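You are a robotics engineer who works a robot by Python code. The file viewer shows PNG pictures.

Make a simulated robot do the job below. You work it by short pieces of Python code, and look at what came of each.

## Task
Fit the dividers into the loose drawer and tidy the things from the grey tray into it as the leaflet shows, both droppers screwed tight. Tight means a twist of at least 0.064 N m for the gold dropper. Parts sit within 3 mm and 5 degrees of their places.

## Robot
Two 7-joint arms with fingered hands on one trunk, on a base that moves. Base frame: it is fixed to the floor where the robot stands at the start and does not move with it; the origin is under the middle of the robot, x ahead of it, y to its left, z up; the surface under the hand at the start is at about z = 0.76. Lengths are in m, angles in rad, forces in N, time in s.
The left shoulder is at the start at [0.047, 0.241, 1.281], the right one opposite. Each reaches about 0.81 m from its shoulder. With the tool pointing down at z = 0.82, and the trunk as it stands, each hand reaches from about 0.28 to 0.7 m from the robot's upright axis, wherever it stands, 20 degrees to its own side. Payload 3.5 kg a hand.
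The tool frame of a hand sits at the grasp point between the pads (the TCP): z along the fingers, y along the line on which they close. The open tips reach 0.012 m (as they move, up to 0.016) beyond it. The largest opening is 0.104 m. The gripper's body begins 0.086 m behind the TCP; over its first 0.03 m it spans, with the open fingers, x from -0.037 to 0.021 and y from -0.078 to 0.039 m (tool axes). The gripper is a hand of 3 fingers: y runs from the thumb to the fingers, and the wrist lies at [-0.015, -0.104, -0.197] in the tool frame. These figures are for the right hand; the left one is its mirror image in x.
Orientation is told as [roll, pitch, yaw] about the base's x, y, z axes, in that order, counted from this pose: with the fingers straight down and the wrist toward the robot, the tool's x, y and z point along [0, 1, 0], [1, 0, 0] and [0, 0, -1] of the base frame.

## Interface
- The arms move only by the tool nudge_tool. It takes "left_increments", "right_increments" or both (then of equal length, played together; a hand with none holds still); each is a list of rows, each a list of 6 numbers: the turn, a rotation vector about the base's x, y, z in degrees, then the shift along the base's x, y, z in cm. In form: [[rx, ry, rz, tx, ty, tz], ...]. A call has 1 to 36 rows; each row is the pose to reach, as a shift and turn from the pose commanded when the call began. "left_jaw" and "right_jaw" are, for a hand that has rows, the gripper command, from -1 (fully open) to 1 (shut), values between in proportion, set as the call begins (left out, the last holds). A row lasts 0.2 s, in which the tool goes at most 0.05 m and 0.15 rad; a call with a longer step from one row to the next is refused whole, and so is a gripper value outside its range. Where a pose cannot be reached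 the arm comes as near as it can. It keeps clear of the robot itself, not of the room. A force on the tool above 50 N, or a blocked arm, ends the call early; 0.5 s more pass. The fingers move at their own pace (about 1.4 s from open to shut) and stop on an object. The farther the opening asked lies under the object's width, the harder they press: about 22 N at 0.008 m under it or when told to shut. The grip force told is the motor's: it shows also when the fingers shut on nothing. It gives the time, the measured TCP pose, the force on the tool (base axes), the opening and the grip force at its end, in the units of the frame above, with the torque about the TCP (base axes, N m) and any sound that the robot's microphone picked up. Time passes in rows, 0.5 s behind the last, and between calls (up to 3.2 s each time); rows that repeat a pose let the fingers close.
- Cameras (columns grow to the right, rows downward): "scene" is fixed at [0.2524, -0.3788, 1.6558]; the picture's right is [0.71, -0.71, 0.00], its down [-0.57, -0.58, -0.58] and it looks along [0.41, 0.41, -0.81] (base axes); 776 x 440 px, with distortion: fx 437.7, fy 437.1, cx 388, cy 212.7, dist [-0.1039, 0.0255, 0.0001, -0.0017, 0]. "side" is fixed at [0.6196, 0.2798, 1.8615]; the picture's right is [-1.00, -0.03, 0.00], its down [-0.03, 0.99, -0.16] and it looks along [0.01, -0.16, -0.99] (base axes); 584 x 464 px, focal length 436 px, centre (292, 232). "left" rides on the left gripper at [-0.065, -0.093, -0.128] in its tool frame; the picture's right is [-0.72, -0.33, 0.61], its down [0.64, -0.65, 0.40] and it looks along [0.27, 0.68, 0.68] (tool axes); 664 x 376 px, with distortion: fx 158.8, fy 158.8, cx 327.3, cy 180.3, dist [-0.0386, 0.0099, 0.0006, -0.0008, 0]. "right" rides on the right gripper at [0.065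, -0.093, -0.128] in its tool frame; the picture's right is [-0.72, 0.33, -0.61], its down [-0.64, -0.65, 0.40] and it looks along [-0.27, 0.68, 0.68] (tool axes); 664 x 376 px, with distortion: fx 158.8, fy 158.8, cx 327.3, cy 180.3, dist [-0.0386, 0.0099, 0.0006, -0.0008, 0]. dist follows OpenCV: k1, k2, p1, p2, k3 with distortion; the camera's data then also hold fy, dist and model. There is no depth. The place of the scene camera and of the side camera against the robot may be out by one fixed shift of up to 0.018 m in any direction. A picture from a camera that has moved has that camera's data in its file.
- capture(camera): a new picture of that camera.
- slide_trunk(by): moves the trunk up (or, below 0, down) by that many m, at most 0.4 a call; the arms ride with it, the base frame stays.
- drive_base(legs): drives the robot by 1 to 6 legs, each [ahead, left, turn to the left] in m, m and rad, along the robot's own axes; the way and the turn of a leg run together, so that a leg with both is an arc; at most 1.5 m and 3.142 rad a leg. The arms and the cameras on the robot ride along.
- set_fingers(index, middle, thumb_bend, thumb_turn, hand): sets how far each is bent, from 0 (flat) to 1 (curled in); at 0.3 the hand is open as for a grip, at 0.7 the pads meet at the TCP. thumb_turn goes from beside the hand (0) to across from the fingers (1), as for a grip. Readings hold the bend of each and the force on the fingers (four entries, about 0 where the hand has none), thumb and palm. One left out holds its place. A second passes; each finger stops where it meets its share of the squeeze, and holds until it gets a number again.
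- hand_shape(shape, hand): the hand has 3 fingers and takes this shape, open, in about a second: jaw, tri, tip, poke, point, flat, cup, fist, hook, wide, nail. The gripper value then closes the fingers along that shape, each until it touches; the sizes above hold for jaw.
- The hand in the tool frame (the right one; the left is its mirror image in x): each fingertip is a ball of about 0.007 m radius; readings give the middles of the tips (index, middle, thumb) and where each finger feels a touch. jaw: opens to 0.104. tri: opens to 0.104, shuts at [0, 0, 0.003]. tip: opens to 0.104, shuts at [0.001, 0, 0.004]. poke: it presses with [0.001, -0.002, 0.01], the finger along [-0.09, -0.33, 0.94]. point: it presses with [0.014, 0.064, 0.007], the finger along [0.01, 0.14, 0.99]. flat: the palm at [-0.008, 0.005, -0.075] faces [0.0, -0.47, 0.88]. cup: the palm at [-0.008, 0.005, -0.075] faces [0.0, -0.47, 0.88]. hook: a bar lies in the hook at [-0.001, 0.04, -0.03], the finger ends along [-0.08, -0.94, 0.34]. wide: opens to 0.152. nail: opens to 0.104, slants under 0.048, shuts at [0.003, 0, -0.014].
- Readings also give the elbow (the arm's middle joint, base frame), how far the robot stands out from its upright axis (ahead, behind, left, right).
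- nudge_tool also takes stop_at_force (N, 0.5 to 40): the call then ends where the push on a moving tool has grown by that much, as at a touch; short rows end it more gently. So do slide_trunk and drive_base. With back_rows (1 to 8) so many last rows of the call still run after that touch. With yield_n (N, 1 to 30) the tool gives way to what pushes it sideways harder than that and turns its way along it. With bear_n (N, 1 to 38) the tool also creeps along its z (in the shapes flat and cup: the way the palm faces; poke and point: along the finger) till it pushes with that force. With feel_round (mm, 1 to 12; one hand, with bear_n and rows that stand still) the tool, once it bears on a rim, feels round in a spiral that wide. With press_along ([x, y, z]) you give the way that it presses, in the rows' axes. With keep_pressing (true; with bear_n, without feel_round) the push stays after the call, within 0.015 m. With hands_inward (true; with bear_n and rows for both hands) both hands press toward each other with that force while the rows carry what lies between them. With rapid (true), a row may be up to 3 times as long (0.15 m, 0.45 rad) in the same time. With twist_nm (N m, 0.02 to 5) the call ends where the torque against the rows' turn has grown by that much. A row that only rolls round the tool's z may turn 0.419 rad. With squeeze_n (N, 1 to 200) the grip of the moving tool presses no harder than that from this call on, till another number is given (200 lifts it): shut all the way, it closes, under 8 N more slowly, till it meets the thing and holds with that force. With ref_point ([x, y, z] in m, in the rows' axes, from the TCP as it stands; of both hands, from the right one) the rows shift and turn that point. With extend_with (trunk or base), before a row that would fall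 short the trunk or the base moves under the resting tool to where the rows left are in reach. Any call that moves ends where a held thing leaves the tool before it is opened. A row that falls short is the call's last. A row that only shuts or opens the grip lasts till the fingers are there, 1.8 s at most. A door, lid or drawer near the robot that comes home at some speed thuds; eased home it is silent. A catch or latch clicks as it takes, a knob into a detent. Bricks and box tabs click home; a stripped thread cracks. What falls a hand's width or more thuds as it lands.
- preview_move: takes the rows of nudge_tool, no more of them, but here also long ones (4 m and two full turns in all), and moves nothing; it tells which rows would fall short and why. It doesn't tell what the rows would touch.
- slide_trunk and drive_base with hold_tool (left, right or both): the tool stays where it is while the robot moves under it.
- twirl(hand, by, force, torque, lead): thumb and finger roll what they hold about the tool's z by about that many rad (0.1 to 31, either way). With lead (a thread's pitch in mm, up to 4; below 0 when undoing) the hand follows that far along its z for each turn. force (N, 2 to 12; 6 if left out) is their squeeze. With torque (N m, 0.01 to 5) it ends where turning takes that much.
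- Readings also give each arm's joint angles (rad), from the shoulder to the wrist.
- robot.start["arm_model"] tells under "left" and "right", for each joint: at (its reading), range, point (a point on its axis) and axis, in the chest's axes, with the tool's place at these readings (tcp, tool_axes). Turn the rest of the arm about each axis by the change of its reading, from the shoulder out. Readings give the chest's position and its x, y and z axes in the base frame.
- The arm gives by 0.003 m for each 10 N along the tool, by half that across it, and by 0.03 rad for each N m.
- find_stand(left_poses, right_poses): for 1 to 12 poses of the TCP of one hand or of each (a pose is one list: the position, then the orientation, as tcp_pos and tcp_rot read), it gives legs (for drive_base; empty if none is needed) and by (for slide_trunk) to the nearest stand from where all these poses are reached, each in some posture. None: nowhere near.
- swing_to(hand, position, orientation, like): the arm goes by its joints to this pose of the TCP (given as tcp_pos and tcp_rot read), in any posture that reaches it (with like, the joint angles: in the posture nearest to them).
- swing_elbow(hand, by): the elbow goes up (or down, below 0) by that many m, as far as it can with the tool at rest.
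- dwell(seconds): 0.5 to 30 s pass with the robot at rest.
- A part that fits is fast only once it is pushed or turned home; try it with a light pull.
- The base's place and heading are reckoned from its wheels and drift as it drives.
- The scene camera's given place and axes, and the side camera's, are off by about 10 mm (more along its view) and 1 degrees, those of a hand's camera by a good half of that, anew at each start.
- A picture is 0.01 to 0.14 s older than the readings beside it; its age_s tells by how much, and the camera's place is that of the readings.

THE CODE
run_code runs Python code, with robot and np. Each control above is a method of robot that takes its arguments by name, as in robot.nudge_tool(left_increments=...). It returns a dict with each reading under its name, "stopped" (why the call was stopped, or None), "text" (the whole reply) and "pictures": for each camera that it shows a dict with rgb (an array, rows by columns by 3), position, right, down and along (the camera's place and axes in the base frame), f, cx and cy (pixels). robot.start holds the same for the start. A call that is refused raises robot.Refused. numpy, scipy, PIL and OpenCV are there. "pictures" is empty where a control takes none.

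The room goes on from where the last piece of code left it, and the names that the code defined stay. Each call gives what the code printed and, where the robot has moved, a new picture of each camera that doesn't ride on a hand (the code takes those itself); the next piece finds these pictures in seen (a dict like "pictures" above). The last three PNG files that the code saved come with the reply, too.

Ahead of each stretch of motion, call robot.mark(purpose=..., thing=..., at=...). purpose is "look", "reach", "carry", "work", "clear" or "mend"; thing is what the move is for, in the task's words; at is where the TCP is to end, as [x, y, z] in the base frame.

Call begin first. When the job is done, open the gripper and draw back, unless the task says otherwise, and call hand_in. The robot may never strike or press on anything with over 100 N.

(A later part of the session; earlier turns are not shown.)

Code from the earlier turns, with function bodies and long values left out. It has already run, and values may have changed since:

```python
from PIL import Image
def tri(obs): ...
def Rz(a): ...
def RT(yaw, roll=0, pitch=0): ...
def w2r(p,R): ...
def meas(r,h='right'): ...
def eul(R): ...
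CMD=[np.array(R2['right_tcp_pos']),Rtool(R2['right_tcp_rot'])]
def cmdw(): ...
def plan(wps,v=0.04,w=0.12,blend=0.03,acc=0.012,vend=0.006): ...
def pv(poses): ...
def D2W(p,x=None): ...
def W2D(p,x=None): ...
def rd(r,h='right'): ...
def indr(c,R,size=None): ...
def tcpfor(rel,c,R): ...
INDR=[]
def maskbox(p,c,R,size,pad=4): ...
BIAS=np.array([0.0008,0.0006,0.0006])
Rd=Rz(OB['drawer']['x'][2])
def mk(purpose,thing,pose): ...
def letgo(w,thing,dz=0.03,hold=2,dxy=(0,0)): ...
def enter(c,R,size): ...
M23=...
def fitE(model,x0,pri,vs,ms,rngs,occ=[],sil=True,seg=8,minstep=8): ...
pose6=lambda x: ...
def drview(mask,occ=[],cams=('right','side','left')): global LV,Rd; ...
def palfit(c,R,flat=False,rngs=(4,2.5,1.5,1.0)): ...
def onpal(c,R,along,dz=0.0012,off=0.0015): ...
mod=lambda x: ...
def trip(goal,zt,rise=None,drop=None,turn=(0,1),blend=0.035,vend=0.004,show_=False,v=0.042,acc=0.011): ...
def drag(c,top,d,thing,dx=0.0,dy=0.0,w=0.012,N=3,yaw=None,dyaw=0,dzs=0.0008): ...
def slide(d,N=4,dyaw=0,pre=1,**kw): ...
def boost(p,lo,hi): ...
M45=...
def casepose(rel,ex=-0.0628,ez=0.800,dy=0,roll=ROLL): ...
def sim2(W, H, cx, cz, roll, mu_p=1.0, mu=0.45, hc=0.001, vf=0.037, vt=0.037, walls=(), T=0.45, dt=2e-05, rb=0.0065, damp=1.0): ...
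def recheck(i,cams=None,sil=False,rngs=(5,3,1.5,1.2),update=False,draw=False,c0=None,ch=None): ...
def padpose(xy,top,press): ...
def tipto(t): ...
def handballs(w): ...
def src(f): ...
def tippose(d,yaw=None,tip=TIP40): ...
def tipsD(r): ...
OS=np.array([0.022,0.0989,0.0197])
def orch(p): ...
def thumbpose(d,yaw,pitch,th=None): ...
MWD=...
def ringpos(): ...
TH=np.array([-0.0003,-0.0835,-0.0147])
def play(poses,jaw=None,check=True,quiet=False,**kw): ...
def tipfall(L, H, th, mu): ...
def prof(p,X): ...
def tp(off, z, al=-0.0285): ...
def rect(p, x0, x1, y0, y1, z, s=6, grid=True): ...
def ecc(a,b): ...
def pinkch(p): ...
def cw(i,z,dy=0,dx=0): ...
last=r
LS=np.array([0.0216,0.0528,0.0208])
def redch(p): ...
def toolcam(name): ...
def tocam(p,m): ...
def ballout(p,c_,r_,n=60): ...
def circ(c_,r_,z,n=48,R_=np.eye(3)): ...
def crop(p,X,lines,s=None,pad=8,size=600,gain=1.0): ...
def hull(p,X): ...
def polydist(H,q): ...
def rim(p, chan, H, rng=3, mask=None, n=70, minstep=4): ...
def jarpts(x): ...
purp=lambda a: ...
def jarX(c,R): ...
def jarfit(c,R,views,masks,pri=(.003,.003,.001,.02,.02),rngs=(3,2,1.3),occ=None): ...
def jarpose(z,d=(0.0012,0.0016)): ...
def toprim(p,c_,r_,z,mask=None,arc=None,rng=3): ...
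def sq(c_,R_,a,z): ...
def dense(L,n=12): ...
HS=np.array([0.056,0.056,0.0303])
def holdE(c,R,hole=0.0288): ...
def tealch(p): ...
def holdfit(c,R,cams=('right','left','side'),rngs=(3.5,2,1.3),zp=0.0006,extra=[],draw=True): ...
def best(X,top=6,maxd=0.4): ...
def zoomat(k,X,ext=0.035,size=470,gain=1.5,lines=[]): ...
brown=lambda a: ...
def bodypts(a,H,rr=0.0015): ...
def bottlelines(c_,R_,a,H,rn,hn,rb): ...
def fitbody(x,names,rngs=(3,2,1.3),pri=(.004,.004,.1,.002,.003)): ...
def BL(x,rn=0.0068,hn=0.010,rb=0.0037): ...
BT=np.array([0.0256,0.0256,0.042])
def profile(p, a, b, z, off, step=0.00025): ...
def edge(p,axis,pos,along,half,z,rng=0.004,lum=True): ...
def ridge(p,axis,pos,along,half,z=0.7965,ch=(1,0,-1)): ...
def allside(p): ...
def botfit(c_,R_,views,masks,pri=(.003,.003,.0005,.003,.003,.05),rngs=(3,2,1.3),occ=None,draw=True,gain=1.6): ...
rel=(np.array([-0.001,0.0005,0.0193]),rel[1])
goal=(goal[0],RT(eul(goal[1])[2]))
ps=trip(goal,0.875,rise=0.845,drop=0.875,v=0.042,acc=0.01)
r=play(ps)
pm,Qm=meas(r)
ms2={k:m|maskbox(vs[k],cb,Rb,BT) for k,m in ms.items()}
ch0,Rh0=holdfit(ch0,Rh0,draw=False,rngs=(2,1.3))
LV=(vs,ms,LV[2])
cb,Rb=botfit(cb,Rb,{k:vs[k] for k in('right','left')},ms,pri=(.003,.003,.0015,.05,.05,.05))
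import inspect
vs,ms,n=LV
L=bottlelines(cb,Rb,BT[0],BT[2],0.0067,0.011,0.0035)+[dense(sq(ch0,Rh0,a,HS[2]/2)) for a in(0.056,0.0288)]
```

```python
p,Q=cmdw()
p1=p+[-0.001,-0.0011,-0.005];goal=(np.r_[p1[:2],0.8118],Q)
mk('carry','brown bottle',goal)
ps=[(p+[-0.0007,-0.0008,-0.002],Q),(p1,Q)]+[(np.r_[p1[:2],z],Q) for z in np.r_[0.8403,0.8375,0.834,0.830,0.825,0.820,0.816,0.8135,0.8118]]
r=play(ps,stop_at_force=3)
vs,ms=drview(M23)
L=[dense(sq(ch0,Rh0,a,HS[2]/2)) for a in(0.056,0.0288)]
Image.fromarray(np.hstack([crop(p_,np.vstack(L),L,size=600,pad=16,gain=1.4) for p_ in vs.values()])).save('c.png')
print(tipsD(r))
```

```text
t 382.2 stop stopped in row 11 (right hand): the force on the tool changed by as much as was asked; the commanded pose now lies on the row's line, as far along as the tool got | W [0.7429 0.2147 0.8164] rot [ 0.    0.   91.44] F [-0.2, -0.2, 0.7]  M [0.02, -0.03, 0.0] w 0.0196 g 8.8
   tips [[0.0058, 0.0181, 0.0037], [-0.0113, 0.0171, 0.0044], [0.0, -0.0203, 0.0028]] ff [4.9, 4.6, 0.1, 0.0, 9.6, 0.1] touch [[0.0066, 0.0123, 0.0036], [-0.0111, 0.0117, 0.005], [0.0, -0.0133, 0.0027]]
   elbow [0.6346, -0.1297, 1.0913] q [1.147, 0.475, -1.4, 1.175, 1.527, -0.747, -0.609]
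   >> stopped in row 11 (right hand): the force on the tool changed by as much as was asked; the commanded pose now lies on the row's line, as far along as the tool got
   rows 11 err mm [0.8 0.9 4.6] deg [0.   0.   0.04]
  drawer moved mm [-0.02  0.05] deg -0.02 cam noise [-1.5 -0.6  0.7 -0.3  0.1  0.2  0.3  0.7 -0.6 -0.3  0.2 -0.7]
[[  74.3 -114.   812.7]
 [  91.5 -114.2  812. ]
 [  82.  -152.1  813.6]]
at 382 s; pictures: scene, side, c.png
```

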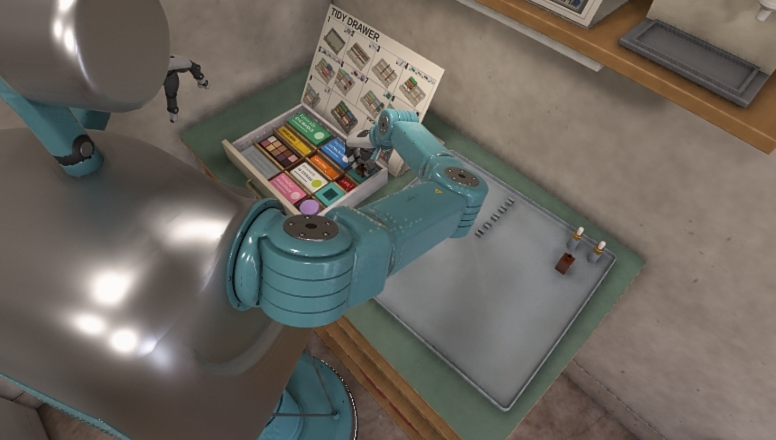

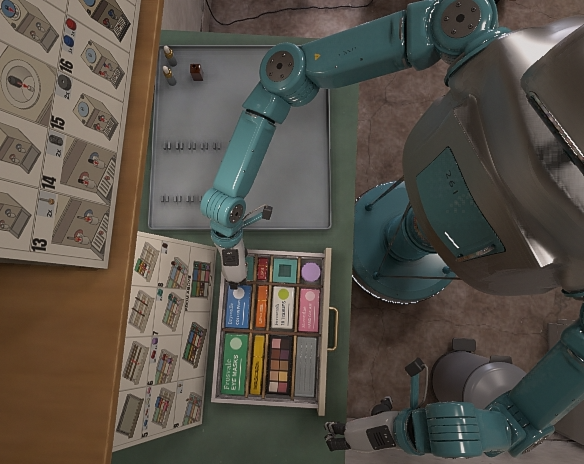

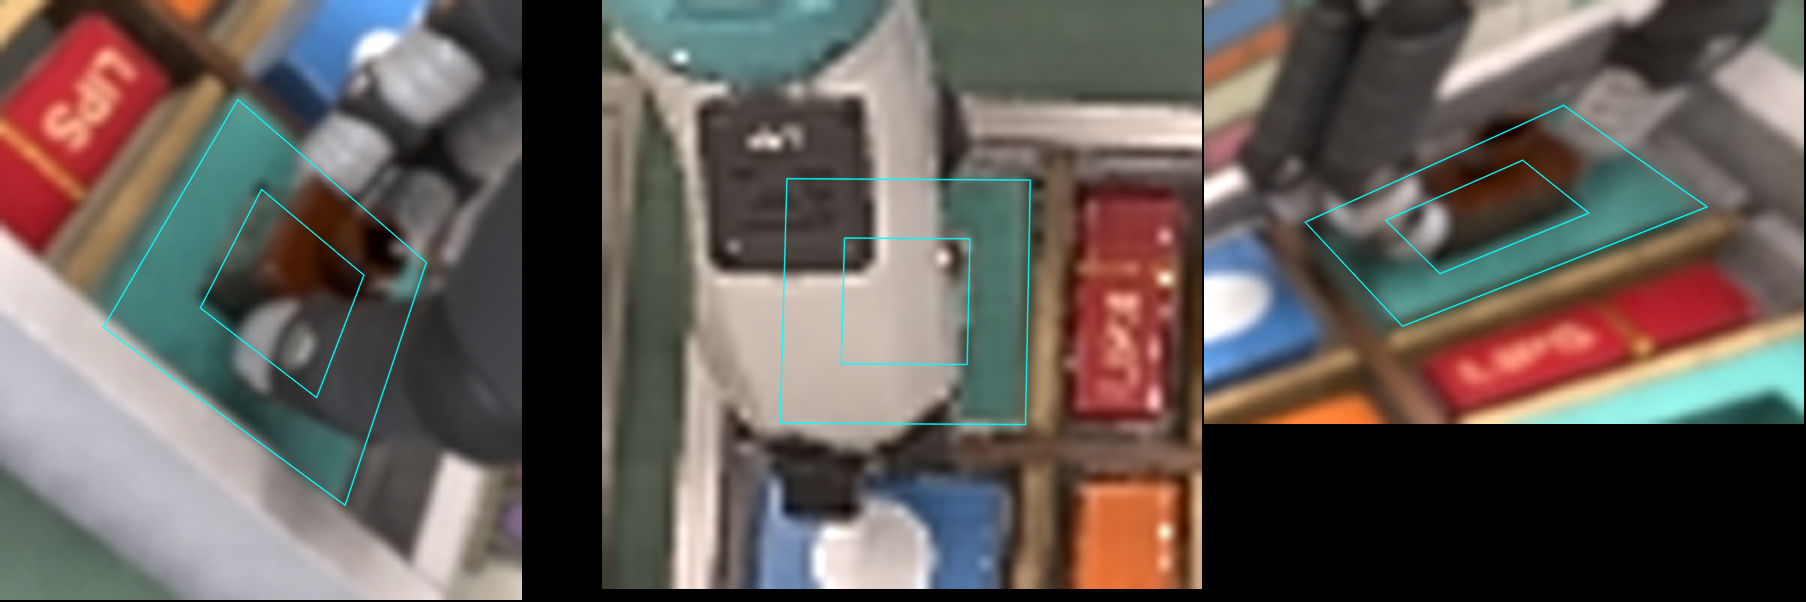

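```python
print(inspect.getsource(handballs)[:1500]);print('TH',TH)
r=letgo(0.033,'brown bottle',dz=0.034,hold=2)
vs,ms=drview(M45 if 0 else M23)
cb2=np.r_[ch0[:2],0.7961];
L=bottlelines(cb2,Rh0,BT[0],BT[2],0.0067,0.011,0.0035)+[dense(sq(ch0,Rh0,a,HS[2]/2)) for a in(0.056,0.0288)]
Image.fromarray(np.vstack([np.hstack([crop(p_,np.vstack(L),LL,size=600,pad=12,gain=1.5) for p_ in vs.values()]) for LL in (L,[])])).save('c.png')
```

```text
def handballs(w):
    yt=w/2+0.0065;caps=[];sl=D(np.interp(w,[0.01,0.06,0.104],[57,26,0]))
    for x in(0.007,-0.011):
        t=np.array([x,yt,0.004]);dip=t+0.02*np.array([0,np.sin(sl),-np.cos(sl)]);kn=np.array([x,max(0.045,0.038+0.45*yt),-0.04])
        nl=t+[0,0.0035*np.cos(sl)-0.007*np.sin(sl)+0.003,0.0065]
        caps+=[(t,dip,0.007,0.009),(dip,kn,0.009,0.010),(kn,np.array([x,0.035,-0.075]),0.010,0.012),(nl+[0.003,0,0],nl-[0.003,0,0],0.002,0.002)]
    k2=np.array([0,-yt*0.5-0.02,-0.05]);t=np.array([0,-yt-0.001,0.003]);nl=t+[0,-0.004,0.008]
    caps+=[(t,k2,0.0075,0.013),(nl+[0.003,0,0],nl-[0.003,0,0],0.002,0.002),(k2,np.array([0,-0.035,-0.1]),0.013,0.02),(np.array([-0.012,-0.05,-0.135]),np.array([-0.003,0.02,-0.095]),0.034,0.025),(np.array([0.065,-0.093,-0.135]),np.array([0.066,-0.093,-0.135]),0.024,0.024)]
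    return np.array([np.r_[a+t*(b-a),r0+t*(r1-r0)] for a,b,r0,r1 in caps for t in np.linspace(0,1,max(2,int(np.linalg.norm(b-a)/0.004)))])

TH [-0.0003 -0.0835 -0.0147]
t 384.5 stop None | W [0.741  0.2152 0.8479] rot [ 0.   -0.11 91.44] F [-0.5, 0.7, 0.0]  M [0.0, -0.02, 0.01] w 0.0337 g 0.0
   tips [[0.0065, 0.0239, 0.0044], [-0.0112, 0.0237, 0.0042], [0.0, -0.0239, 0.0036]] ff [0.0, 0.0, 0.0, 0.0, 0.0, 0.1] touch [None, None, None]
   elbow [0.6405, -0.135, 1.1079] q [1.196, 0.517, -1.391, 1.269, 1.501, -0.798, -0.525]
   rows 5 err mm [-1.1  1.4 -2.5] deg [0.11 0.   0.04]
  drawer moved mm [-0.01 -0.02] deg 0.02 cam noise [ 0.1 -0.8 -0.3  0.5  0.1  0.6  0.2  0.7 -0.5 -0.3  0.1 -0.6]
at 385 s; pictures: scene, side, c.png
```

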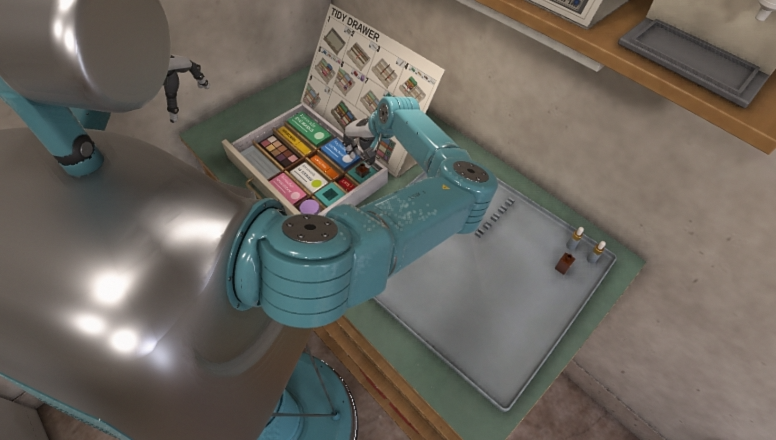

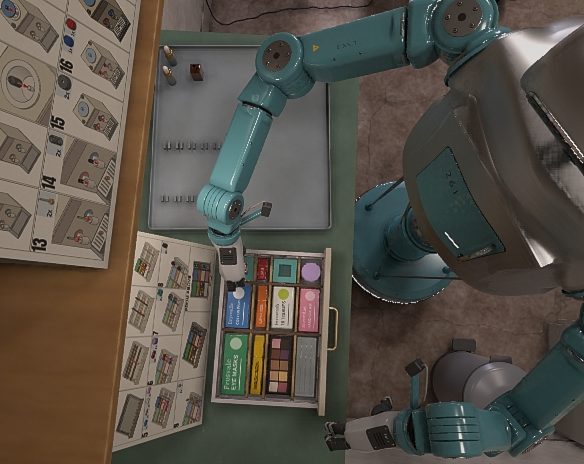

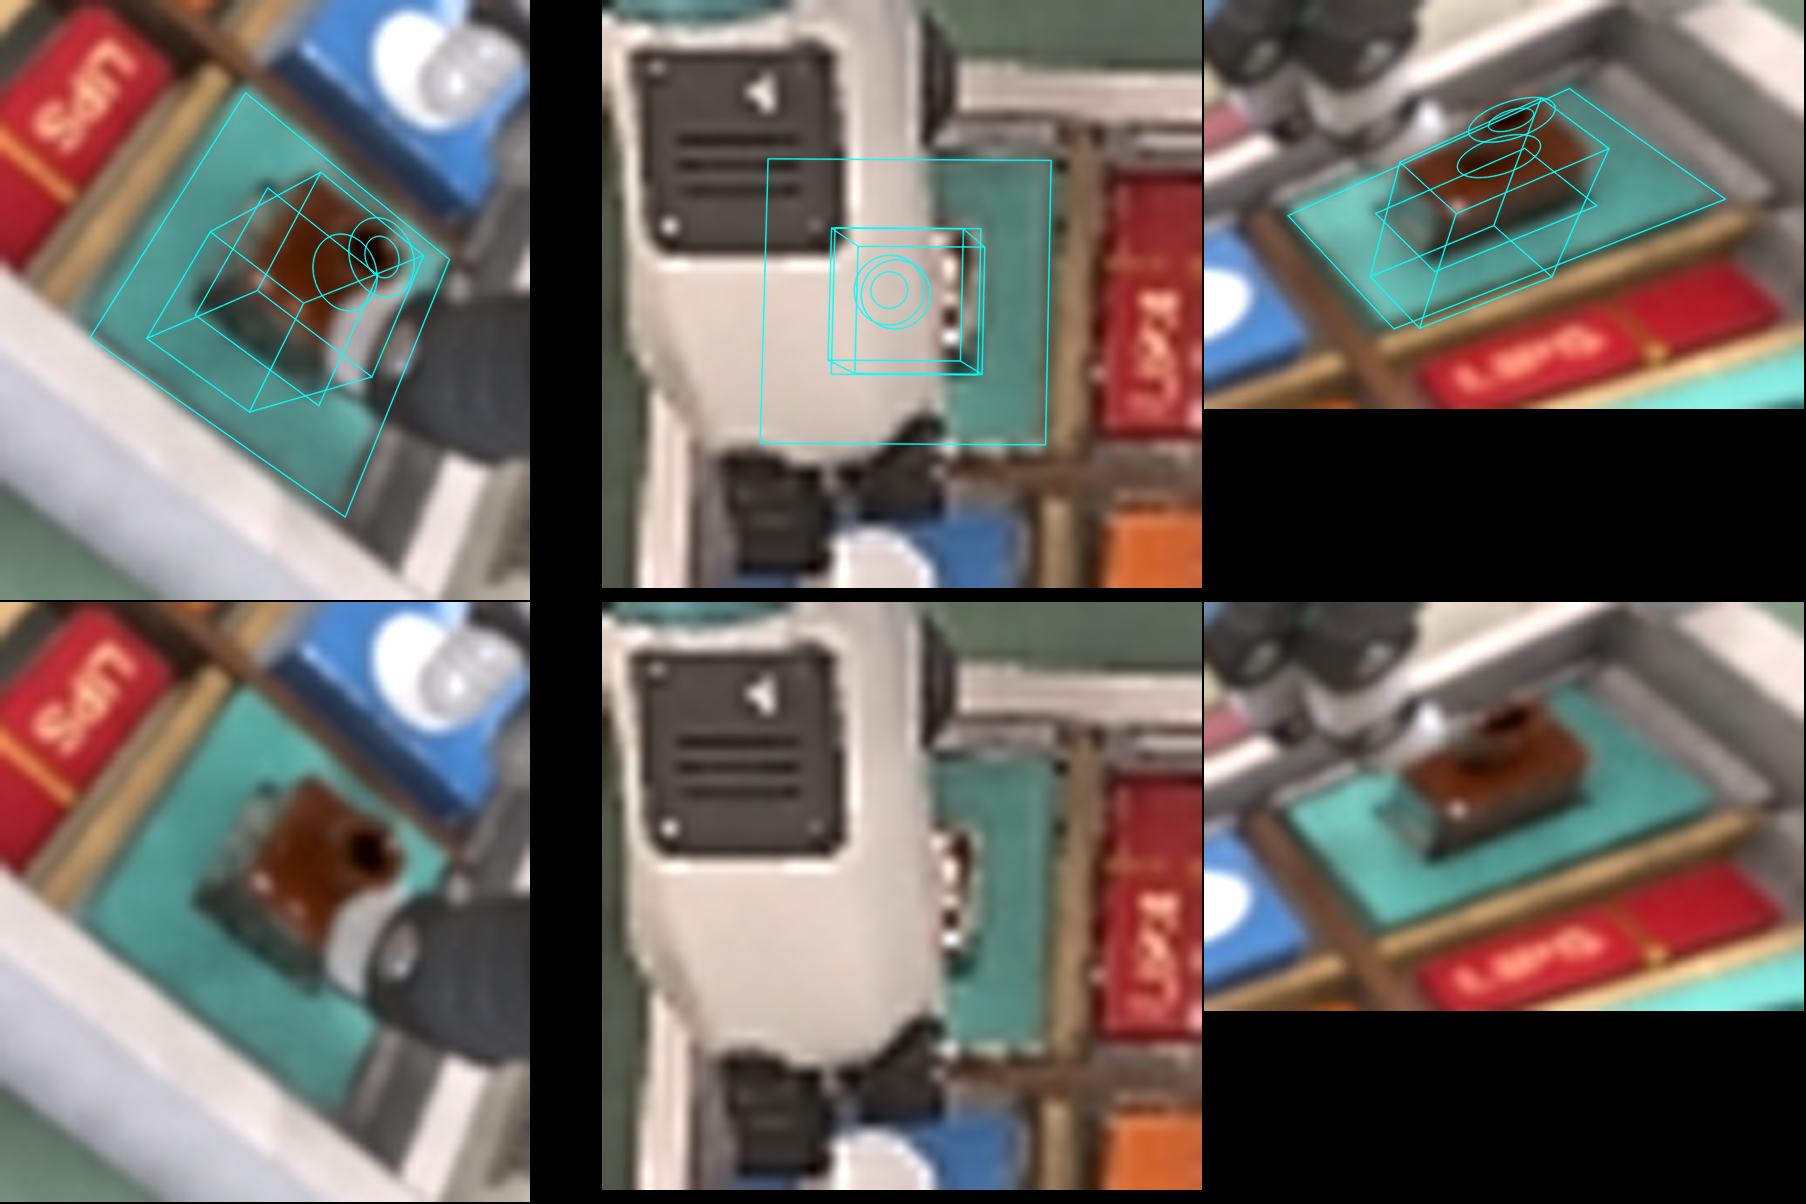

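```python
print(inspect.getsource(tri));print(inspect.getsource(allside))
ims=[]
for k in ('right','side','left'):
    ims.append(rect(vs[k],0.0,0.06,-0.17,0.02,0.790,s=8))
Image.fromarray(np.vstack(ims)).save('a.png')
print(LS,OS)
for i,(c_,R_,s_) in enumerate(INDR): print(i,(c_*1000).round(1),round(float(np.degrees(np.arctan2(R_[1,0],R_[0,0]))),1),(s_*1000).round(1))
```

```text
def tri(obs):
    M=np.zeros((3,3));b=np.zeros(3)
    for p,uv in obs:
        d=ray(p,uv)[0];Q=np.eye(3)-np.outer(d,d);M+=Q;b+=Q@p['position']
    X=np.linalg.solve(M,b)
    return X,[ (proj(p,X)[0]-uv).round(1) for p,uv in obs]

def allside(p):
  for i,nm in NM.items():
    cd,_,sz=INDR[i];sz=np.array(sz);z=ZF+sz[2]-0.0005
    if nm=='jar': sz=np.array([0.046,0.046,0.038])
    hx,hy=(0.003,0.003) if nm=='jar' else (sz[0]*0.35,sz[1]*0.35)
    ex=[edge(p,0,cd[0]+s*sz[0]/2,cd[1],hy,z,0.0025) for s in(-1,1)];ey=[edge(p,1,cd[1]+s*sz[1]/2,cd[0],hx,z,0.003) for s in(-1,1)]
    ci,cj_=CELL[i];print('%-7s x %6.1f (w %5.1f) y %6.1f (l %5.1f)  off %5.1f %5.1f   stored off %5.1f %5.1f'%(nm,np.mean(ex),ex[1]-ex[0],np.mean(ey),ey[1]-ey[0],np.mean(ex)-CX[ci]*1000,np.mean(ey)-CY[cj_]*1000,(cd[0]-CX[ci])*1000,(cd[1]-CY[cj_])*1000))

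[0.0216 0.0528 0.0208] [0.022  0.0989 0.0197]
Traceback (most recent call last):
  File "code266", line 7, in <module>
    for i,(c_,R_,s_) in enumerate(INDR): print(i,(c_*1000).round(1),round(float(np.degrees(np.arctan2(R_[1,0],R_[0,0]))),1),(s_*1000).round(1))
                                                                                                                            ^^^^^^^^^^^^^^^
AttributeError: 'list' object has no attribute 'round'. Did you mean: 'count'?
at 385 s; pictures: a.png
```

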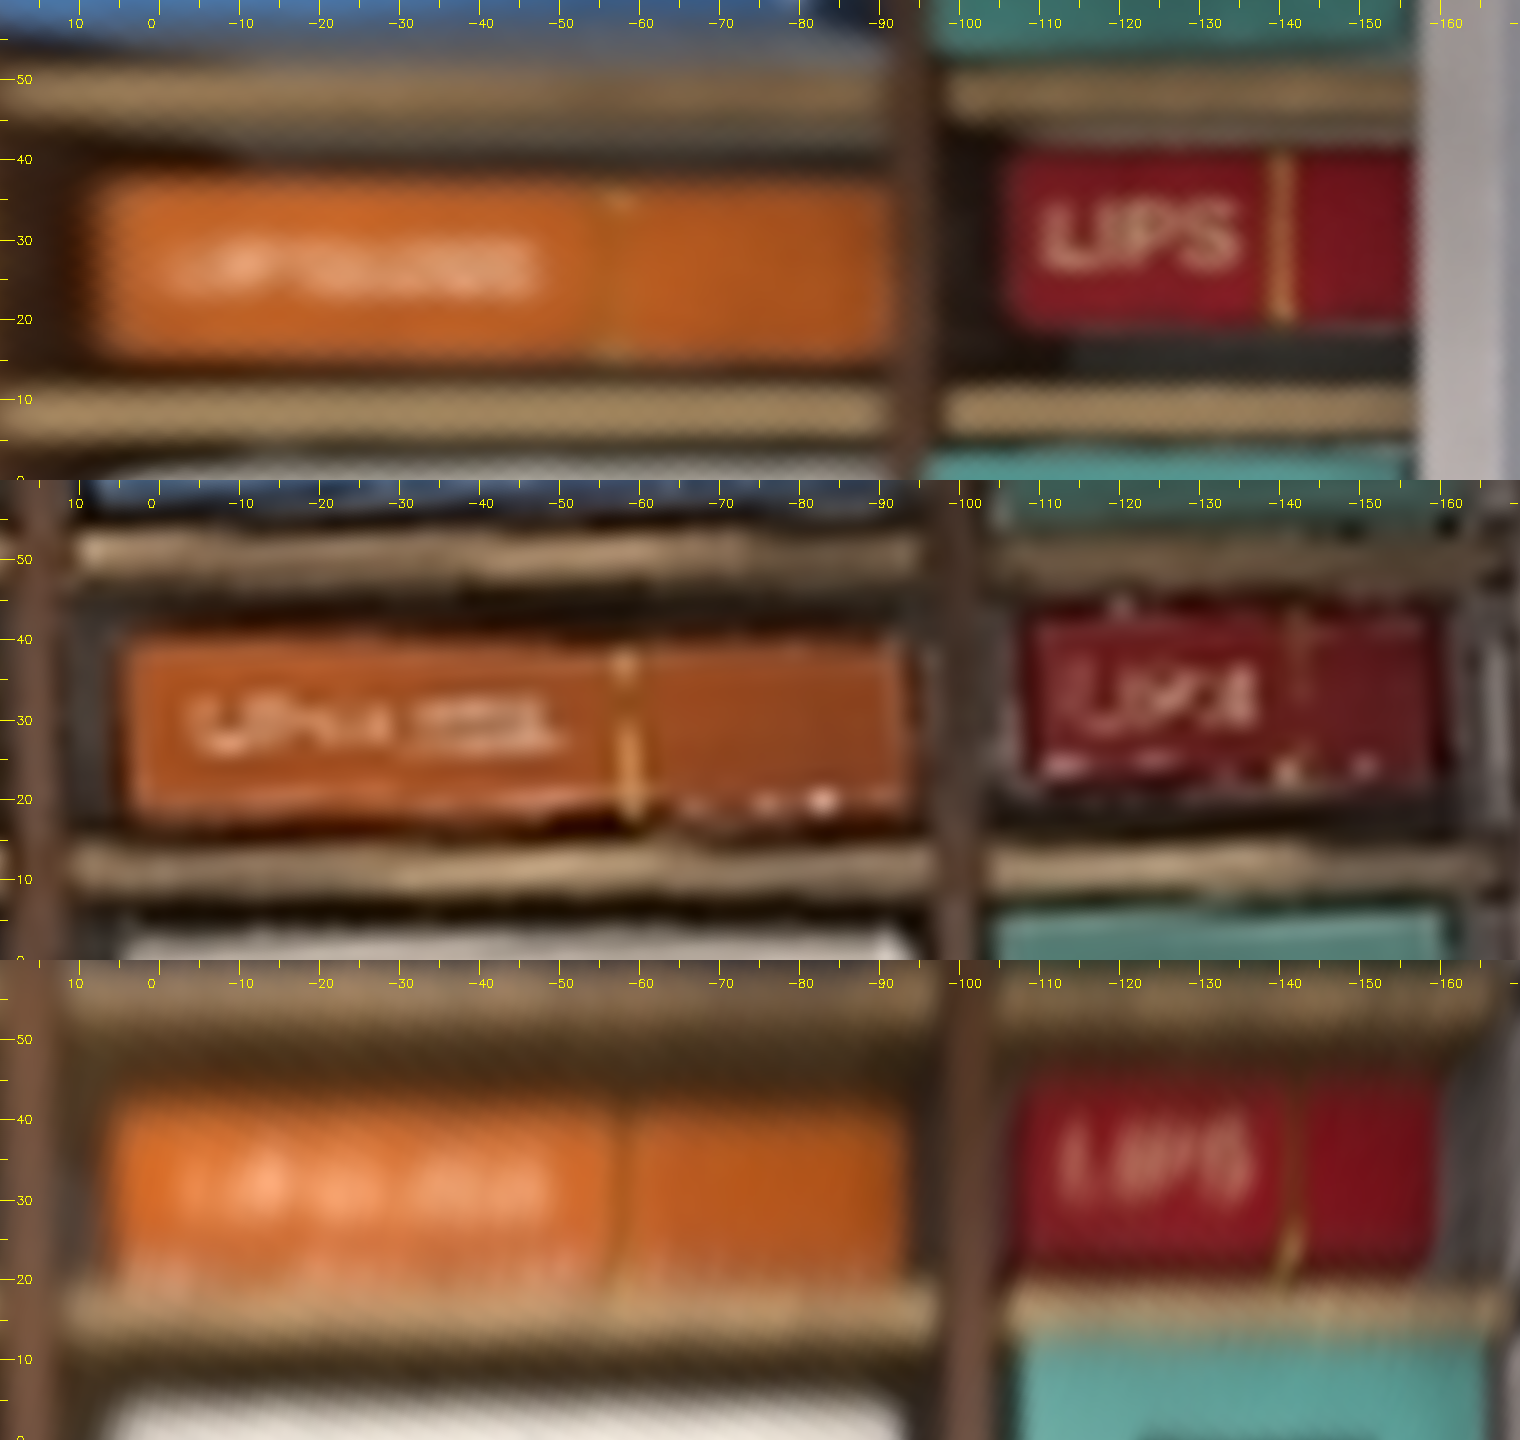

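```python
enter(np.r_[ch0[:2],0.794],Rh0,BT);IB0=len(INDR)-1
gh=thumbpose([0.0365,-0.133,0.7903+0.0105],86,-8)
p,Q=cmdw();print(gh[0],p)
ps=plan([(np.r_[gh[0][:2],0.842],gh[1]),gh],v=0.028,acc=0.008,vend=0.004,blend=0.02)
print(len(ps),pv(ps));print(np.array([np.r_[W2D(a)*1000,W2D(a+b@TH)*1000] for a,b in ps]).round(0))
```

```text
[0.7041 0.2992 0.7979] [0.7421 0.2139 0.8504]
8 every row is in reach
[[  77. -126.  850.   81. -209.  863.]
 [  70. -112.  848.   73. -196.  860.]
 [  61.  -91.  846.   61. -176.  855.]
 [  49.  -67.  844.   47. -152.  849.]
 [  40.  -49.  832.   37. -133.  835.]
 [  40.  -48.  813.   37. -133.  816.]
 [  40.  -48.  802.   37. -133.  805.]
 [  40.  -48.  798.   37. -133.  801.]]
at 385 s; pictures: scene, side
```

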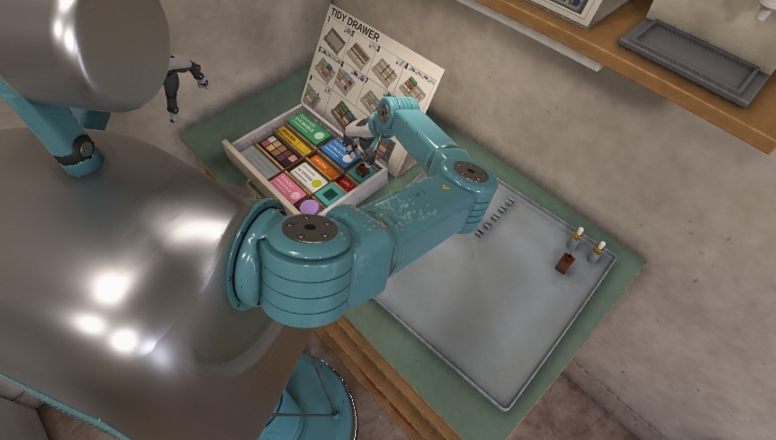

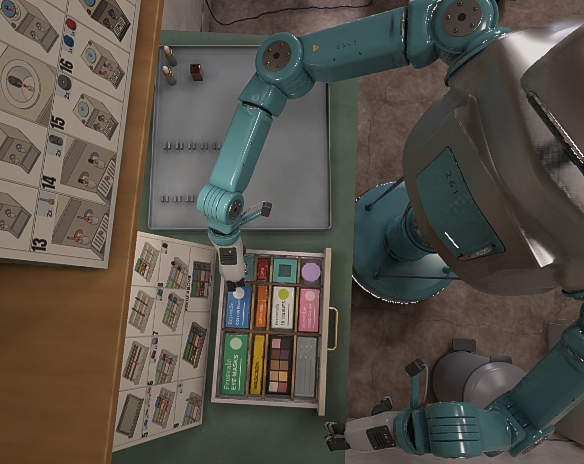

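```python
ps=plan([(np.r_[gh[0][:2],0.842],gh[1]),gh],v=0.021,acc=0.008,vend=0.004,blend=0.02)
mk('reach','lipstick',gh)
r=play(ps,jaw=0.152);print(tipsD(r))
vs,ms=drview(MWD)
def views(X,ext=0.03,gain=1.3,name='c.png',lines=[]):
    B=np.array([[sx*ext,sy*ext,sz*0.012] for sx in(-1,1) for sy in(-1,1) for sz in(-1,1)])+X
    Image.fromarray(np.hstack([crop(p_,B,lines,size=600,pad=4,gain=gain) for p_ in LV[0].values()])).save(name)
views(D2W([0.032,-0.133,0.795]))
Image.fromarray(np.vstack([rect(vs[k],0.0,0.06,-0.17,0.02,0.790,s=8) for k in ('right','side')])).save('a.png')
```

```text
t 386.8 stop None | W [0.7049 0.3009 0.7958] rot [-0.11 -8.19 85.99] F [0.6, -1.4, 0.5]  M [-0.03, -0.01, 0.01] w 0.1518 g 0.1
   tips [[0.0057, 0.0819, -0.0142], [-0.0102, 0.0827, -0.0134], [-0.0005, -0.0822, -0.0148]] ff [0.0, 0.0, 0.0, 0.0, 0.0, 0.1] touch [None, None, None]
   elbow [0.616, -0.0803, 1.0671] q [1.08, 0.293, -1.415, 1.089, 1.354, -0.531, -0.396]
   rows 9 err mm [ 0.8  1.7 -2.1] deg [ 0.18 -0.13 -0.02]
[[  38.7   32.6  821.5]
 [  54.6   32.8  820.9]
 [  37.5 -130.   798.7]]
  drawer moved mm [-0.02 -0.02] deg -0.01 cam noise [-0.4 -0.8 -0.1  0.6 -0.2  0.6  0.2  1.  -0.7 -0.4 -0.  -0.5]
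at 387 s; pictures: scene, side, c.png, a.png
```

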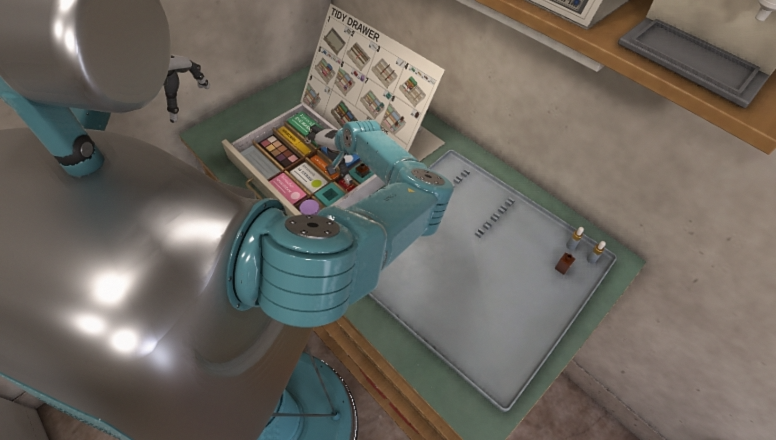

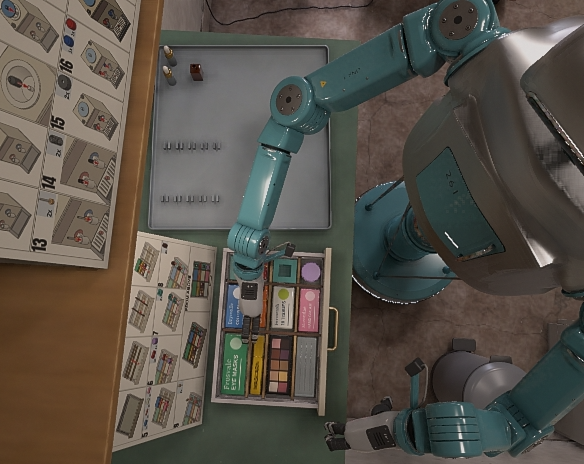

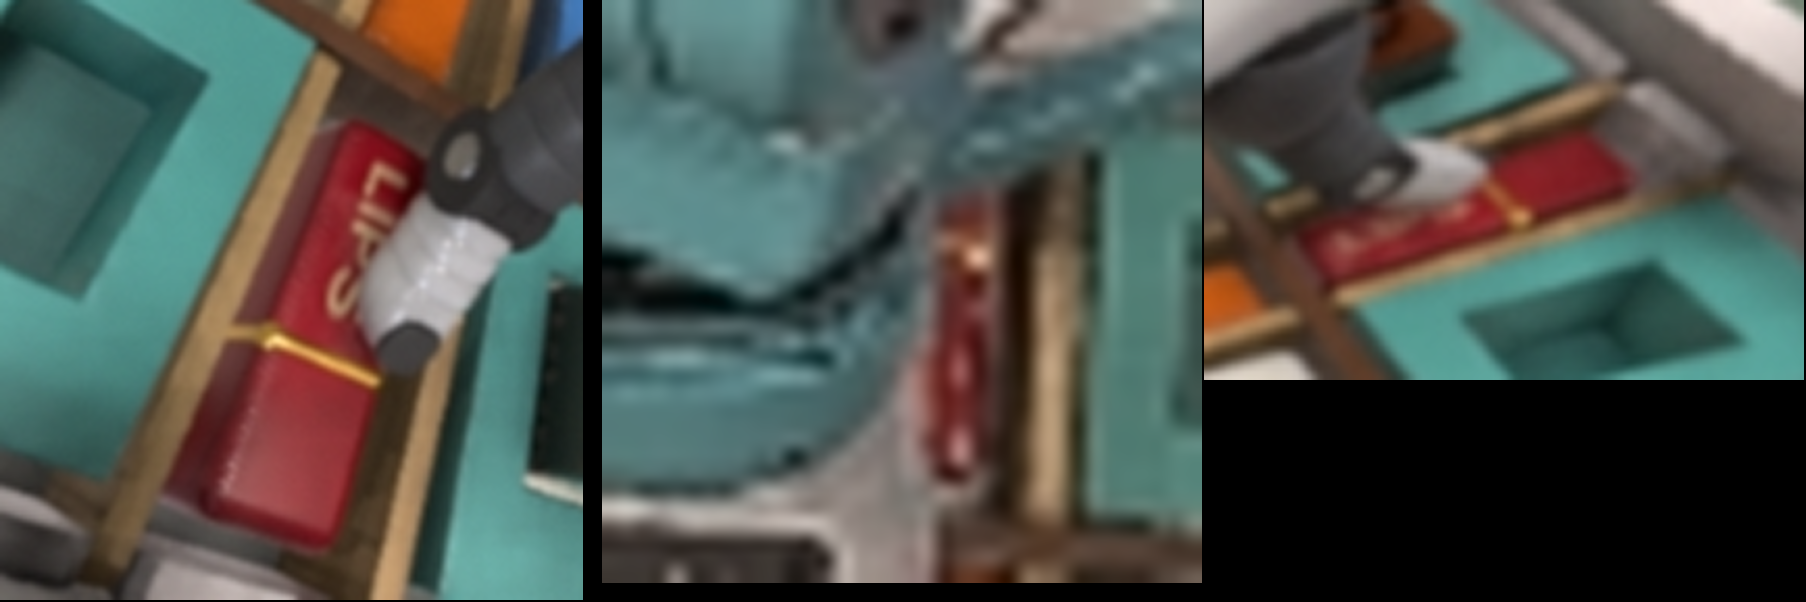

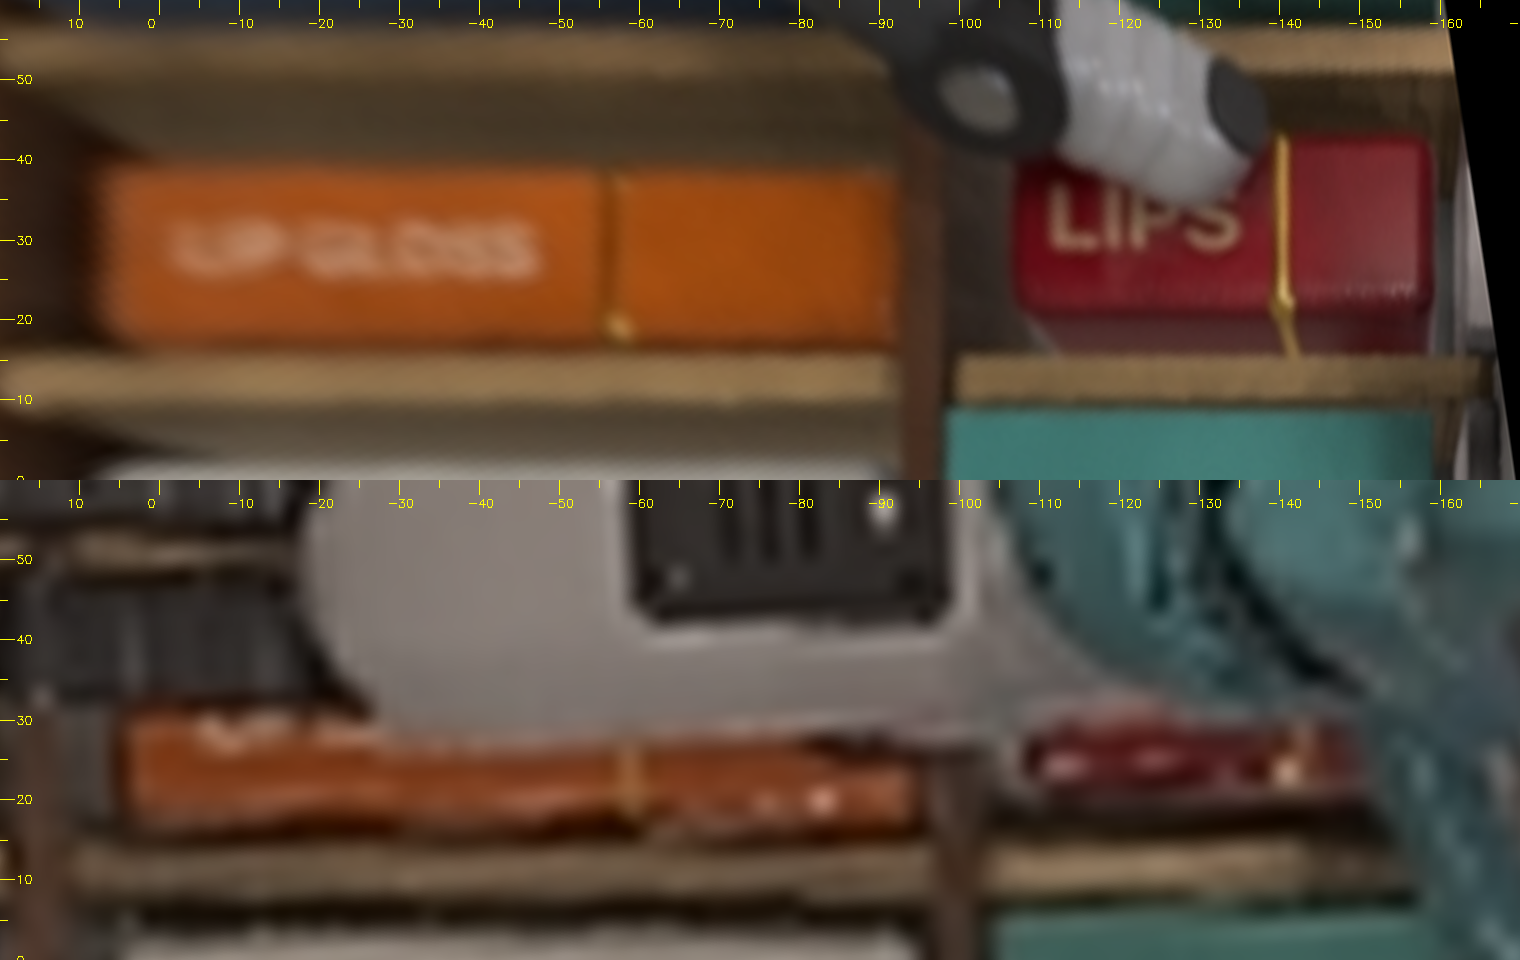

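```python
p,Q2=cmdw();p2=p+[0,0,-0.0022];dd=Rd@np.array([-0.0036,0.0006,0])
mk('work','lipstick',(p2+dd,Q2))
r=play([(p2,Q2)]*3+[(p2+dd*s,Q2) for s in(0.25,0.5,0.75,1,1)],bear_n=3,press_along=[0,0,-1]);print(tipsD(r))
vs,ms=drview(MWD)
views(D2W([0.032,-0.133,0.795]))
Image.fromarray(np.vstack([rect(vs[k],0.0,0.06,-0.17,0.02,0.790,s=8) for k in ('right','left')])).save('a.png')
```

```text
t 388.5 stop None | W [0.7012 0.3006 0.7924] rot [-0.17 -7.73 86.11] F [0.3, 1.0, 2.6]  M [-0.18, 0.02, 0.06] w 0.1519 g 0.0
   tips [[0.0057, 0.0819, -0.0142], [-0.0102, 0.0827, -0.0134], [-0.0005, -0.0849, -0.0155]] ff [0.1, 0.1, 0.1, 0.1, 2.6, 0.1] touch [None, None, [-0.0006, -0.0848, -0.0085]]
   elbow [0.6125, -0.0774, 1.0665] q [1.077, 0.288, -1.421, 1.089, 1.339, -0.531, -0.382]
   rows 8 err mm [ 0.7  0.7 -3.3] deg [-0.28 -0.15  0.08]
[[  34.8   32.4  817.5]
 [  50.8   32.6  816.8]
 [  33.9 -133.1  796.3]]
  drawer moved mm [0.03 0.  ] deg 0.01 cam noise [-0.9 -0.3 -0.1  0.1 -0.  -0.5  0.1  0.9 -0.5 -0.3 -0.1 -0.6]
at 389 s; pictures: scene, side, c.png, a.png
```

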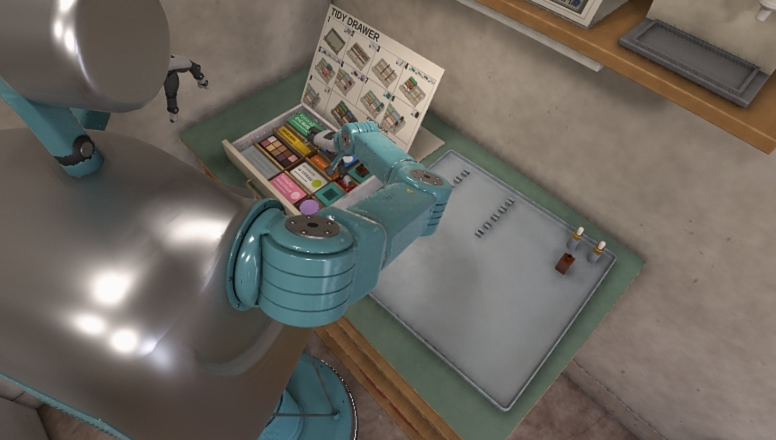

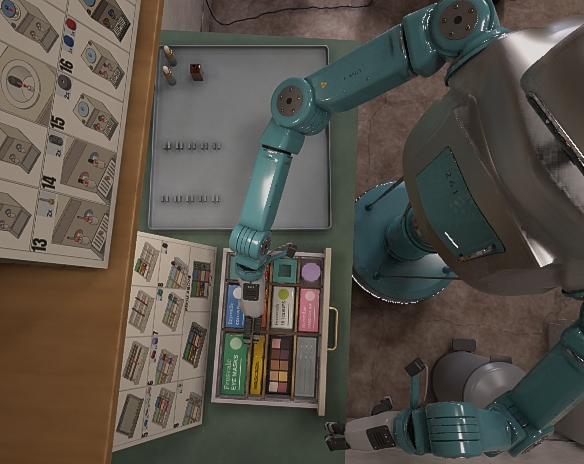

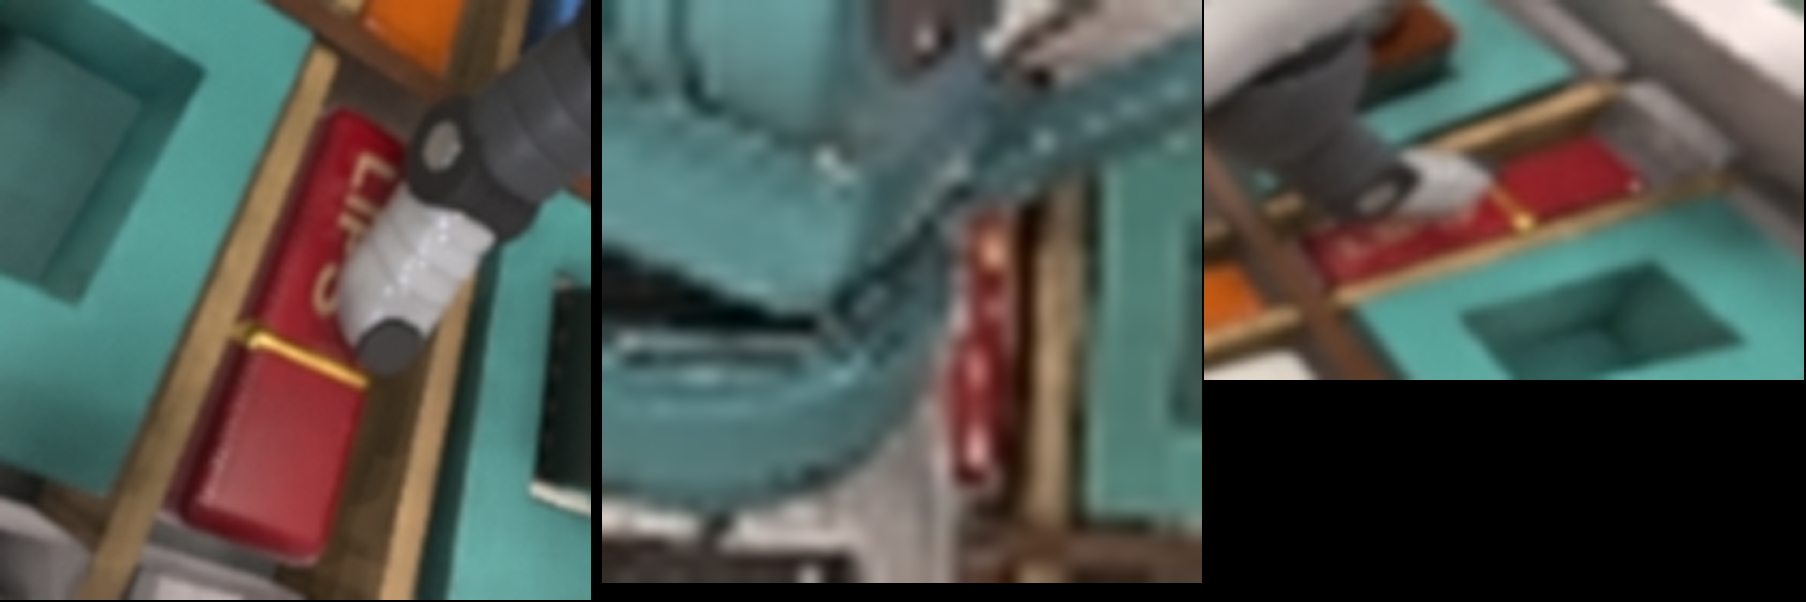

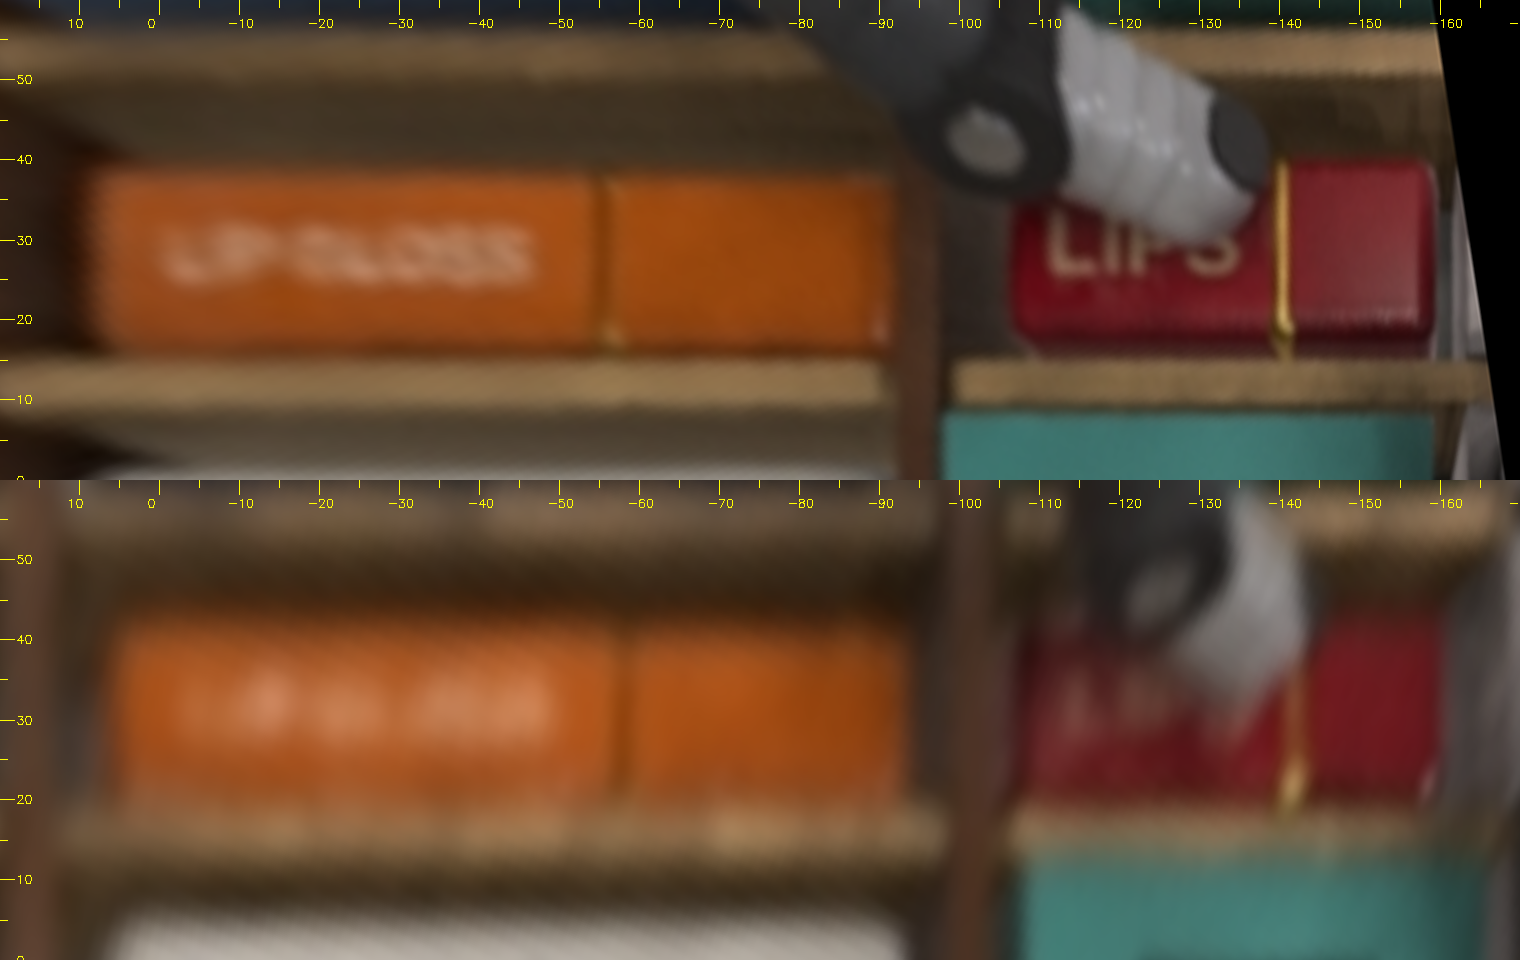

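```python
pm,_=meas(r);pc=np.r_[(p2+dd)[:2],pm[2]+0.0005];CMD[:]=w2r(pc,Q2)
INDR[13]=(np.array([0.0295,-0.1328,INDR[13][0][2]]),INDR[13][1],INDR[13][2])
gh=thumbpose([0.0255,-0.0455,0.7897+0.0115],86,-8)
ps=plan([(pc+[0,0,0.02],Q2),(gh[0]+[0,0,0.013],gh[1]),gh],v=0.028,acc=0.007,vend=0.004,blend=0.01)
print(len(ps),pv(ps));print(np.array([np.r_[W2D(a)*1000,W2D(a+b@TH)*1000] for a,b in ps]).round(0))
mk('reach','lip gloss',gh)
r=play(ps);print(tipsD(r))
vs,ms=drview(MWD)
views(D2W([0.028,-0.044,0.795]),ext=0.04)
Image.fromarray(np.vstack([rect(vs[k],0.0,0.06,-0.17,0.02,0.790,s=8) for k in ('right','side','left')])).save('a.png')
```

```text
8 every row is in reach
[[  36.  -48.  799.   33. -132.  802.]
 [  36.  -46.  812.   33. -131.  814.]
 [  35.  -28.  813.   31. -112.  815.]
 [  33.   -2.  812.   29.  -87.  815.]
 [  31.   20.  812.   27.  -64.  815.]
 [  29.   36.  811.   26.  -48.  814.]
 [  29.   39.  802.   25.  -46.  805.]
 [  29.   39.  798.   25.  -46.  801.]]
t 390.4 stop None | W [0.6959 0.3886 0.798 ] rot [-0.06 -8.08 85.99] F [0.7, -0.2, 0.2]  M [-0.01, 0.0, -0.02] w 0.1521 g 0.1
   tips [[0.0057, 0.0819, -0.0142], [-0.0102, 0.0827, -0.0134], [-0.0003, -0.084, -0.0153]] ff [0.1, 0.0, 0.1, 0.0, 0.0, 0.0] touch [None, None, None]
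   elbow [0.5655, 0.0362, 1.0821] q [1.131, -0.113, -1.346, 0.51, 1.578, -0.546, -0.737]
   rows 8 err mm [ 0.7  1.6 -0.3] deg [ 0.07 -0.06 -0.01]
[[ 27.6 120.1 823.6]
 [ 43.5 120.3 822.9]
 [ 26.1 -44.4 801.3]]
  drawer moved mm [-0.01 -0.02] deg 0.01 cam noise [-0.2 -0.1  0.  -0.  -0.  -0.1  0.4  0.9 -0.4 -0.3  0.1 -0.7]
at 390 s; pictures: scene, side, c.png, a.png
```

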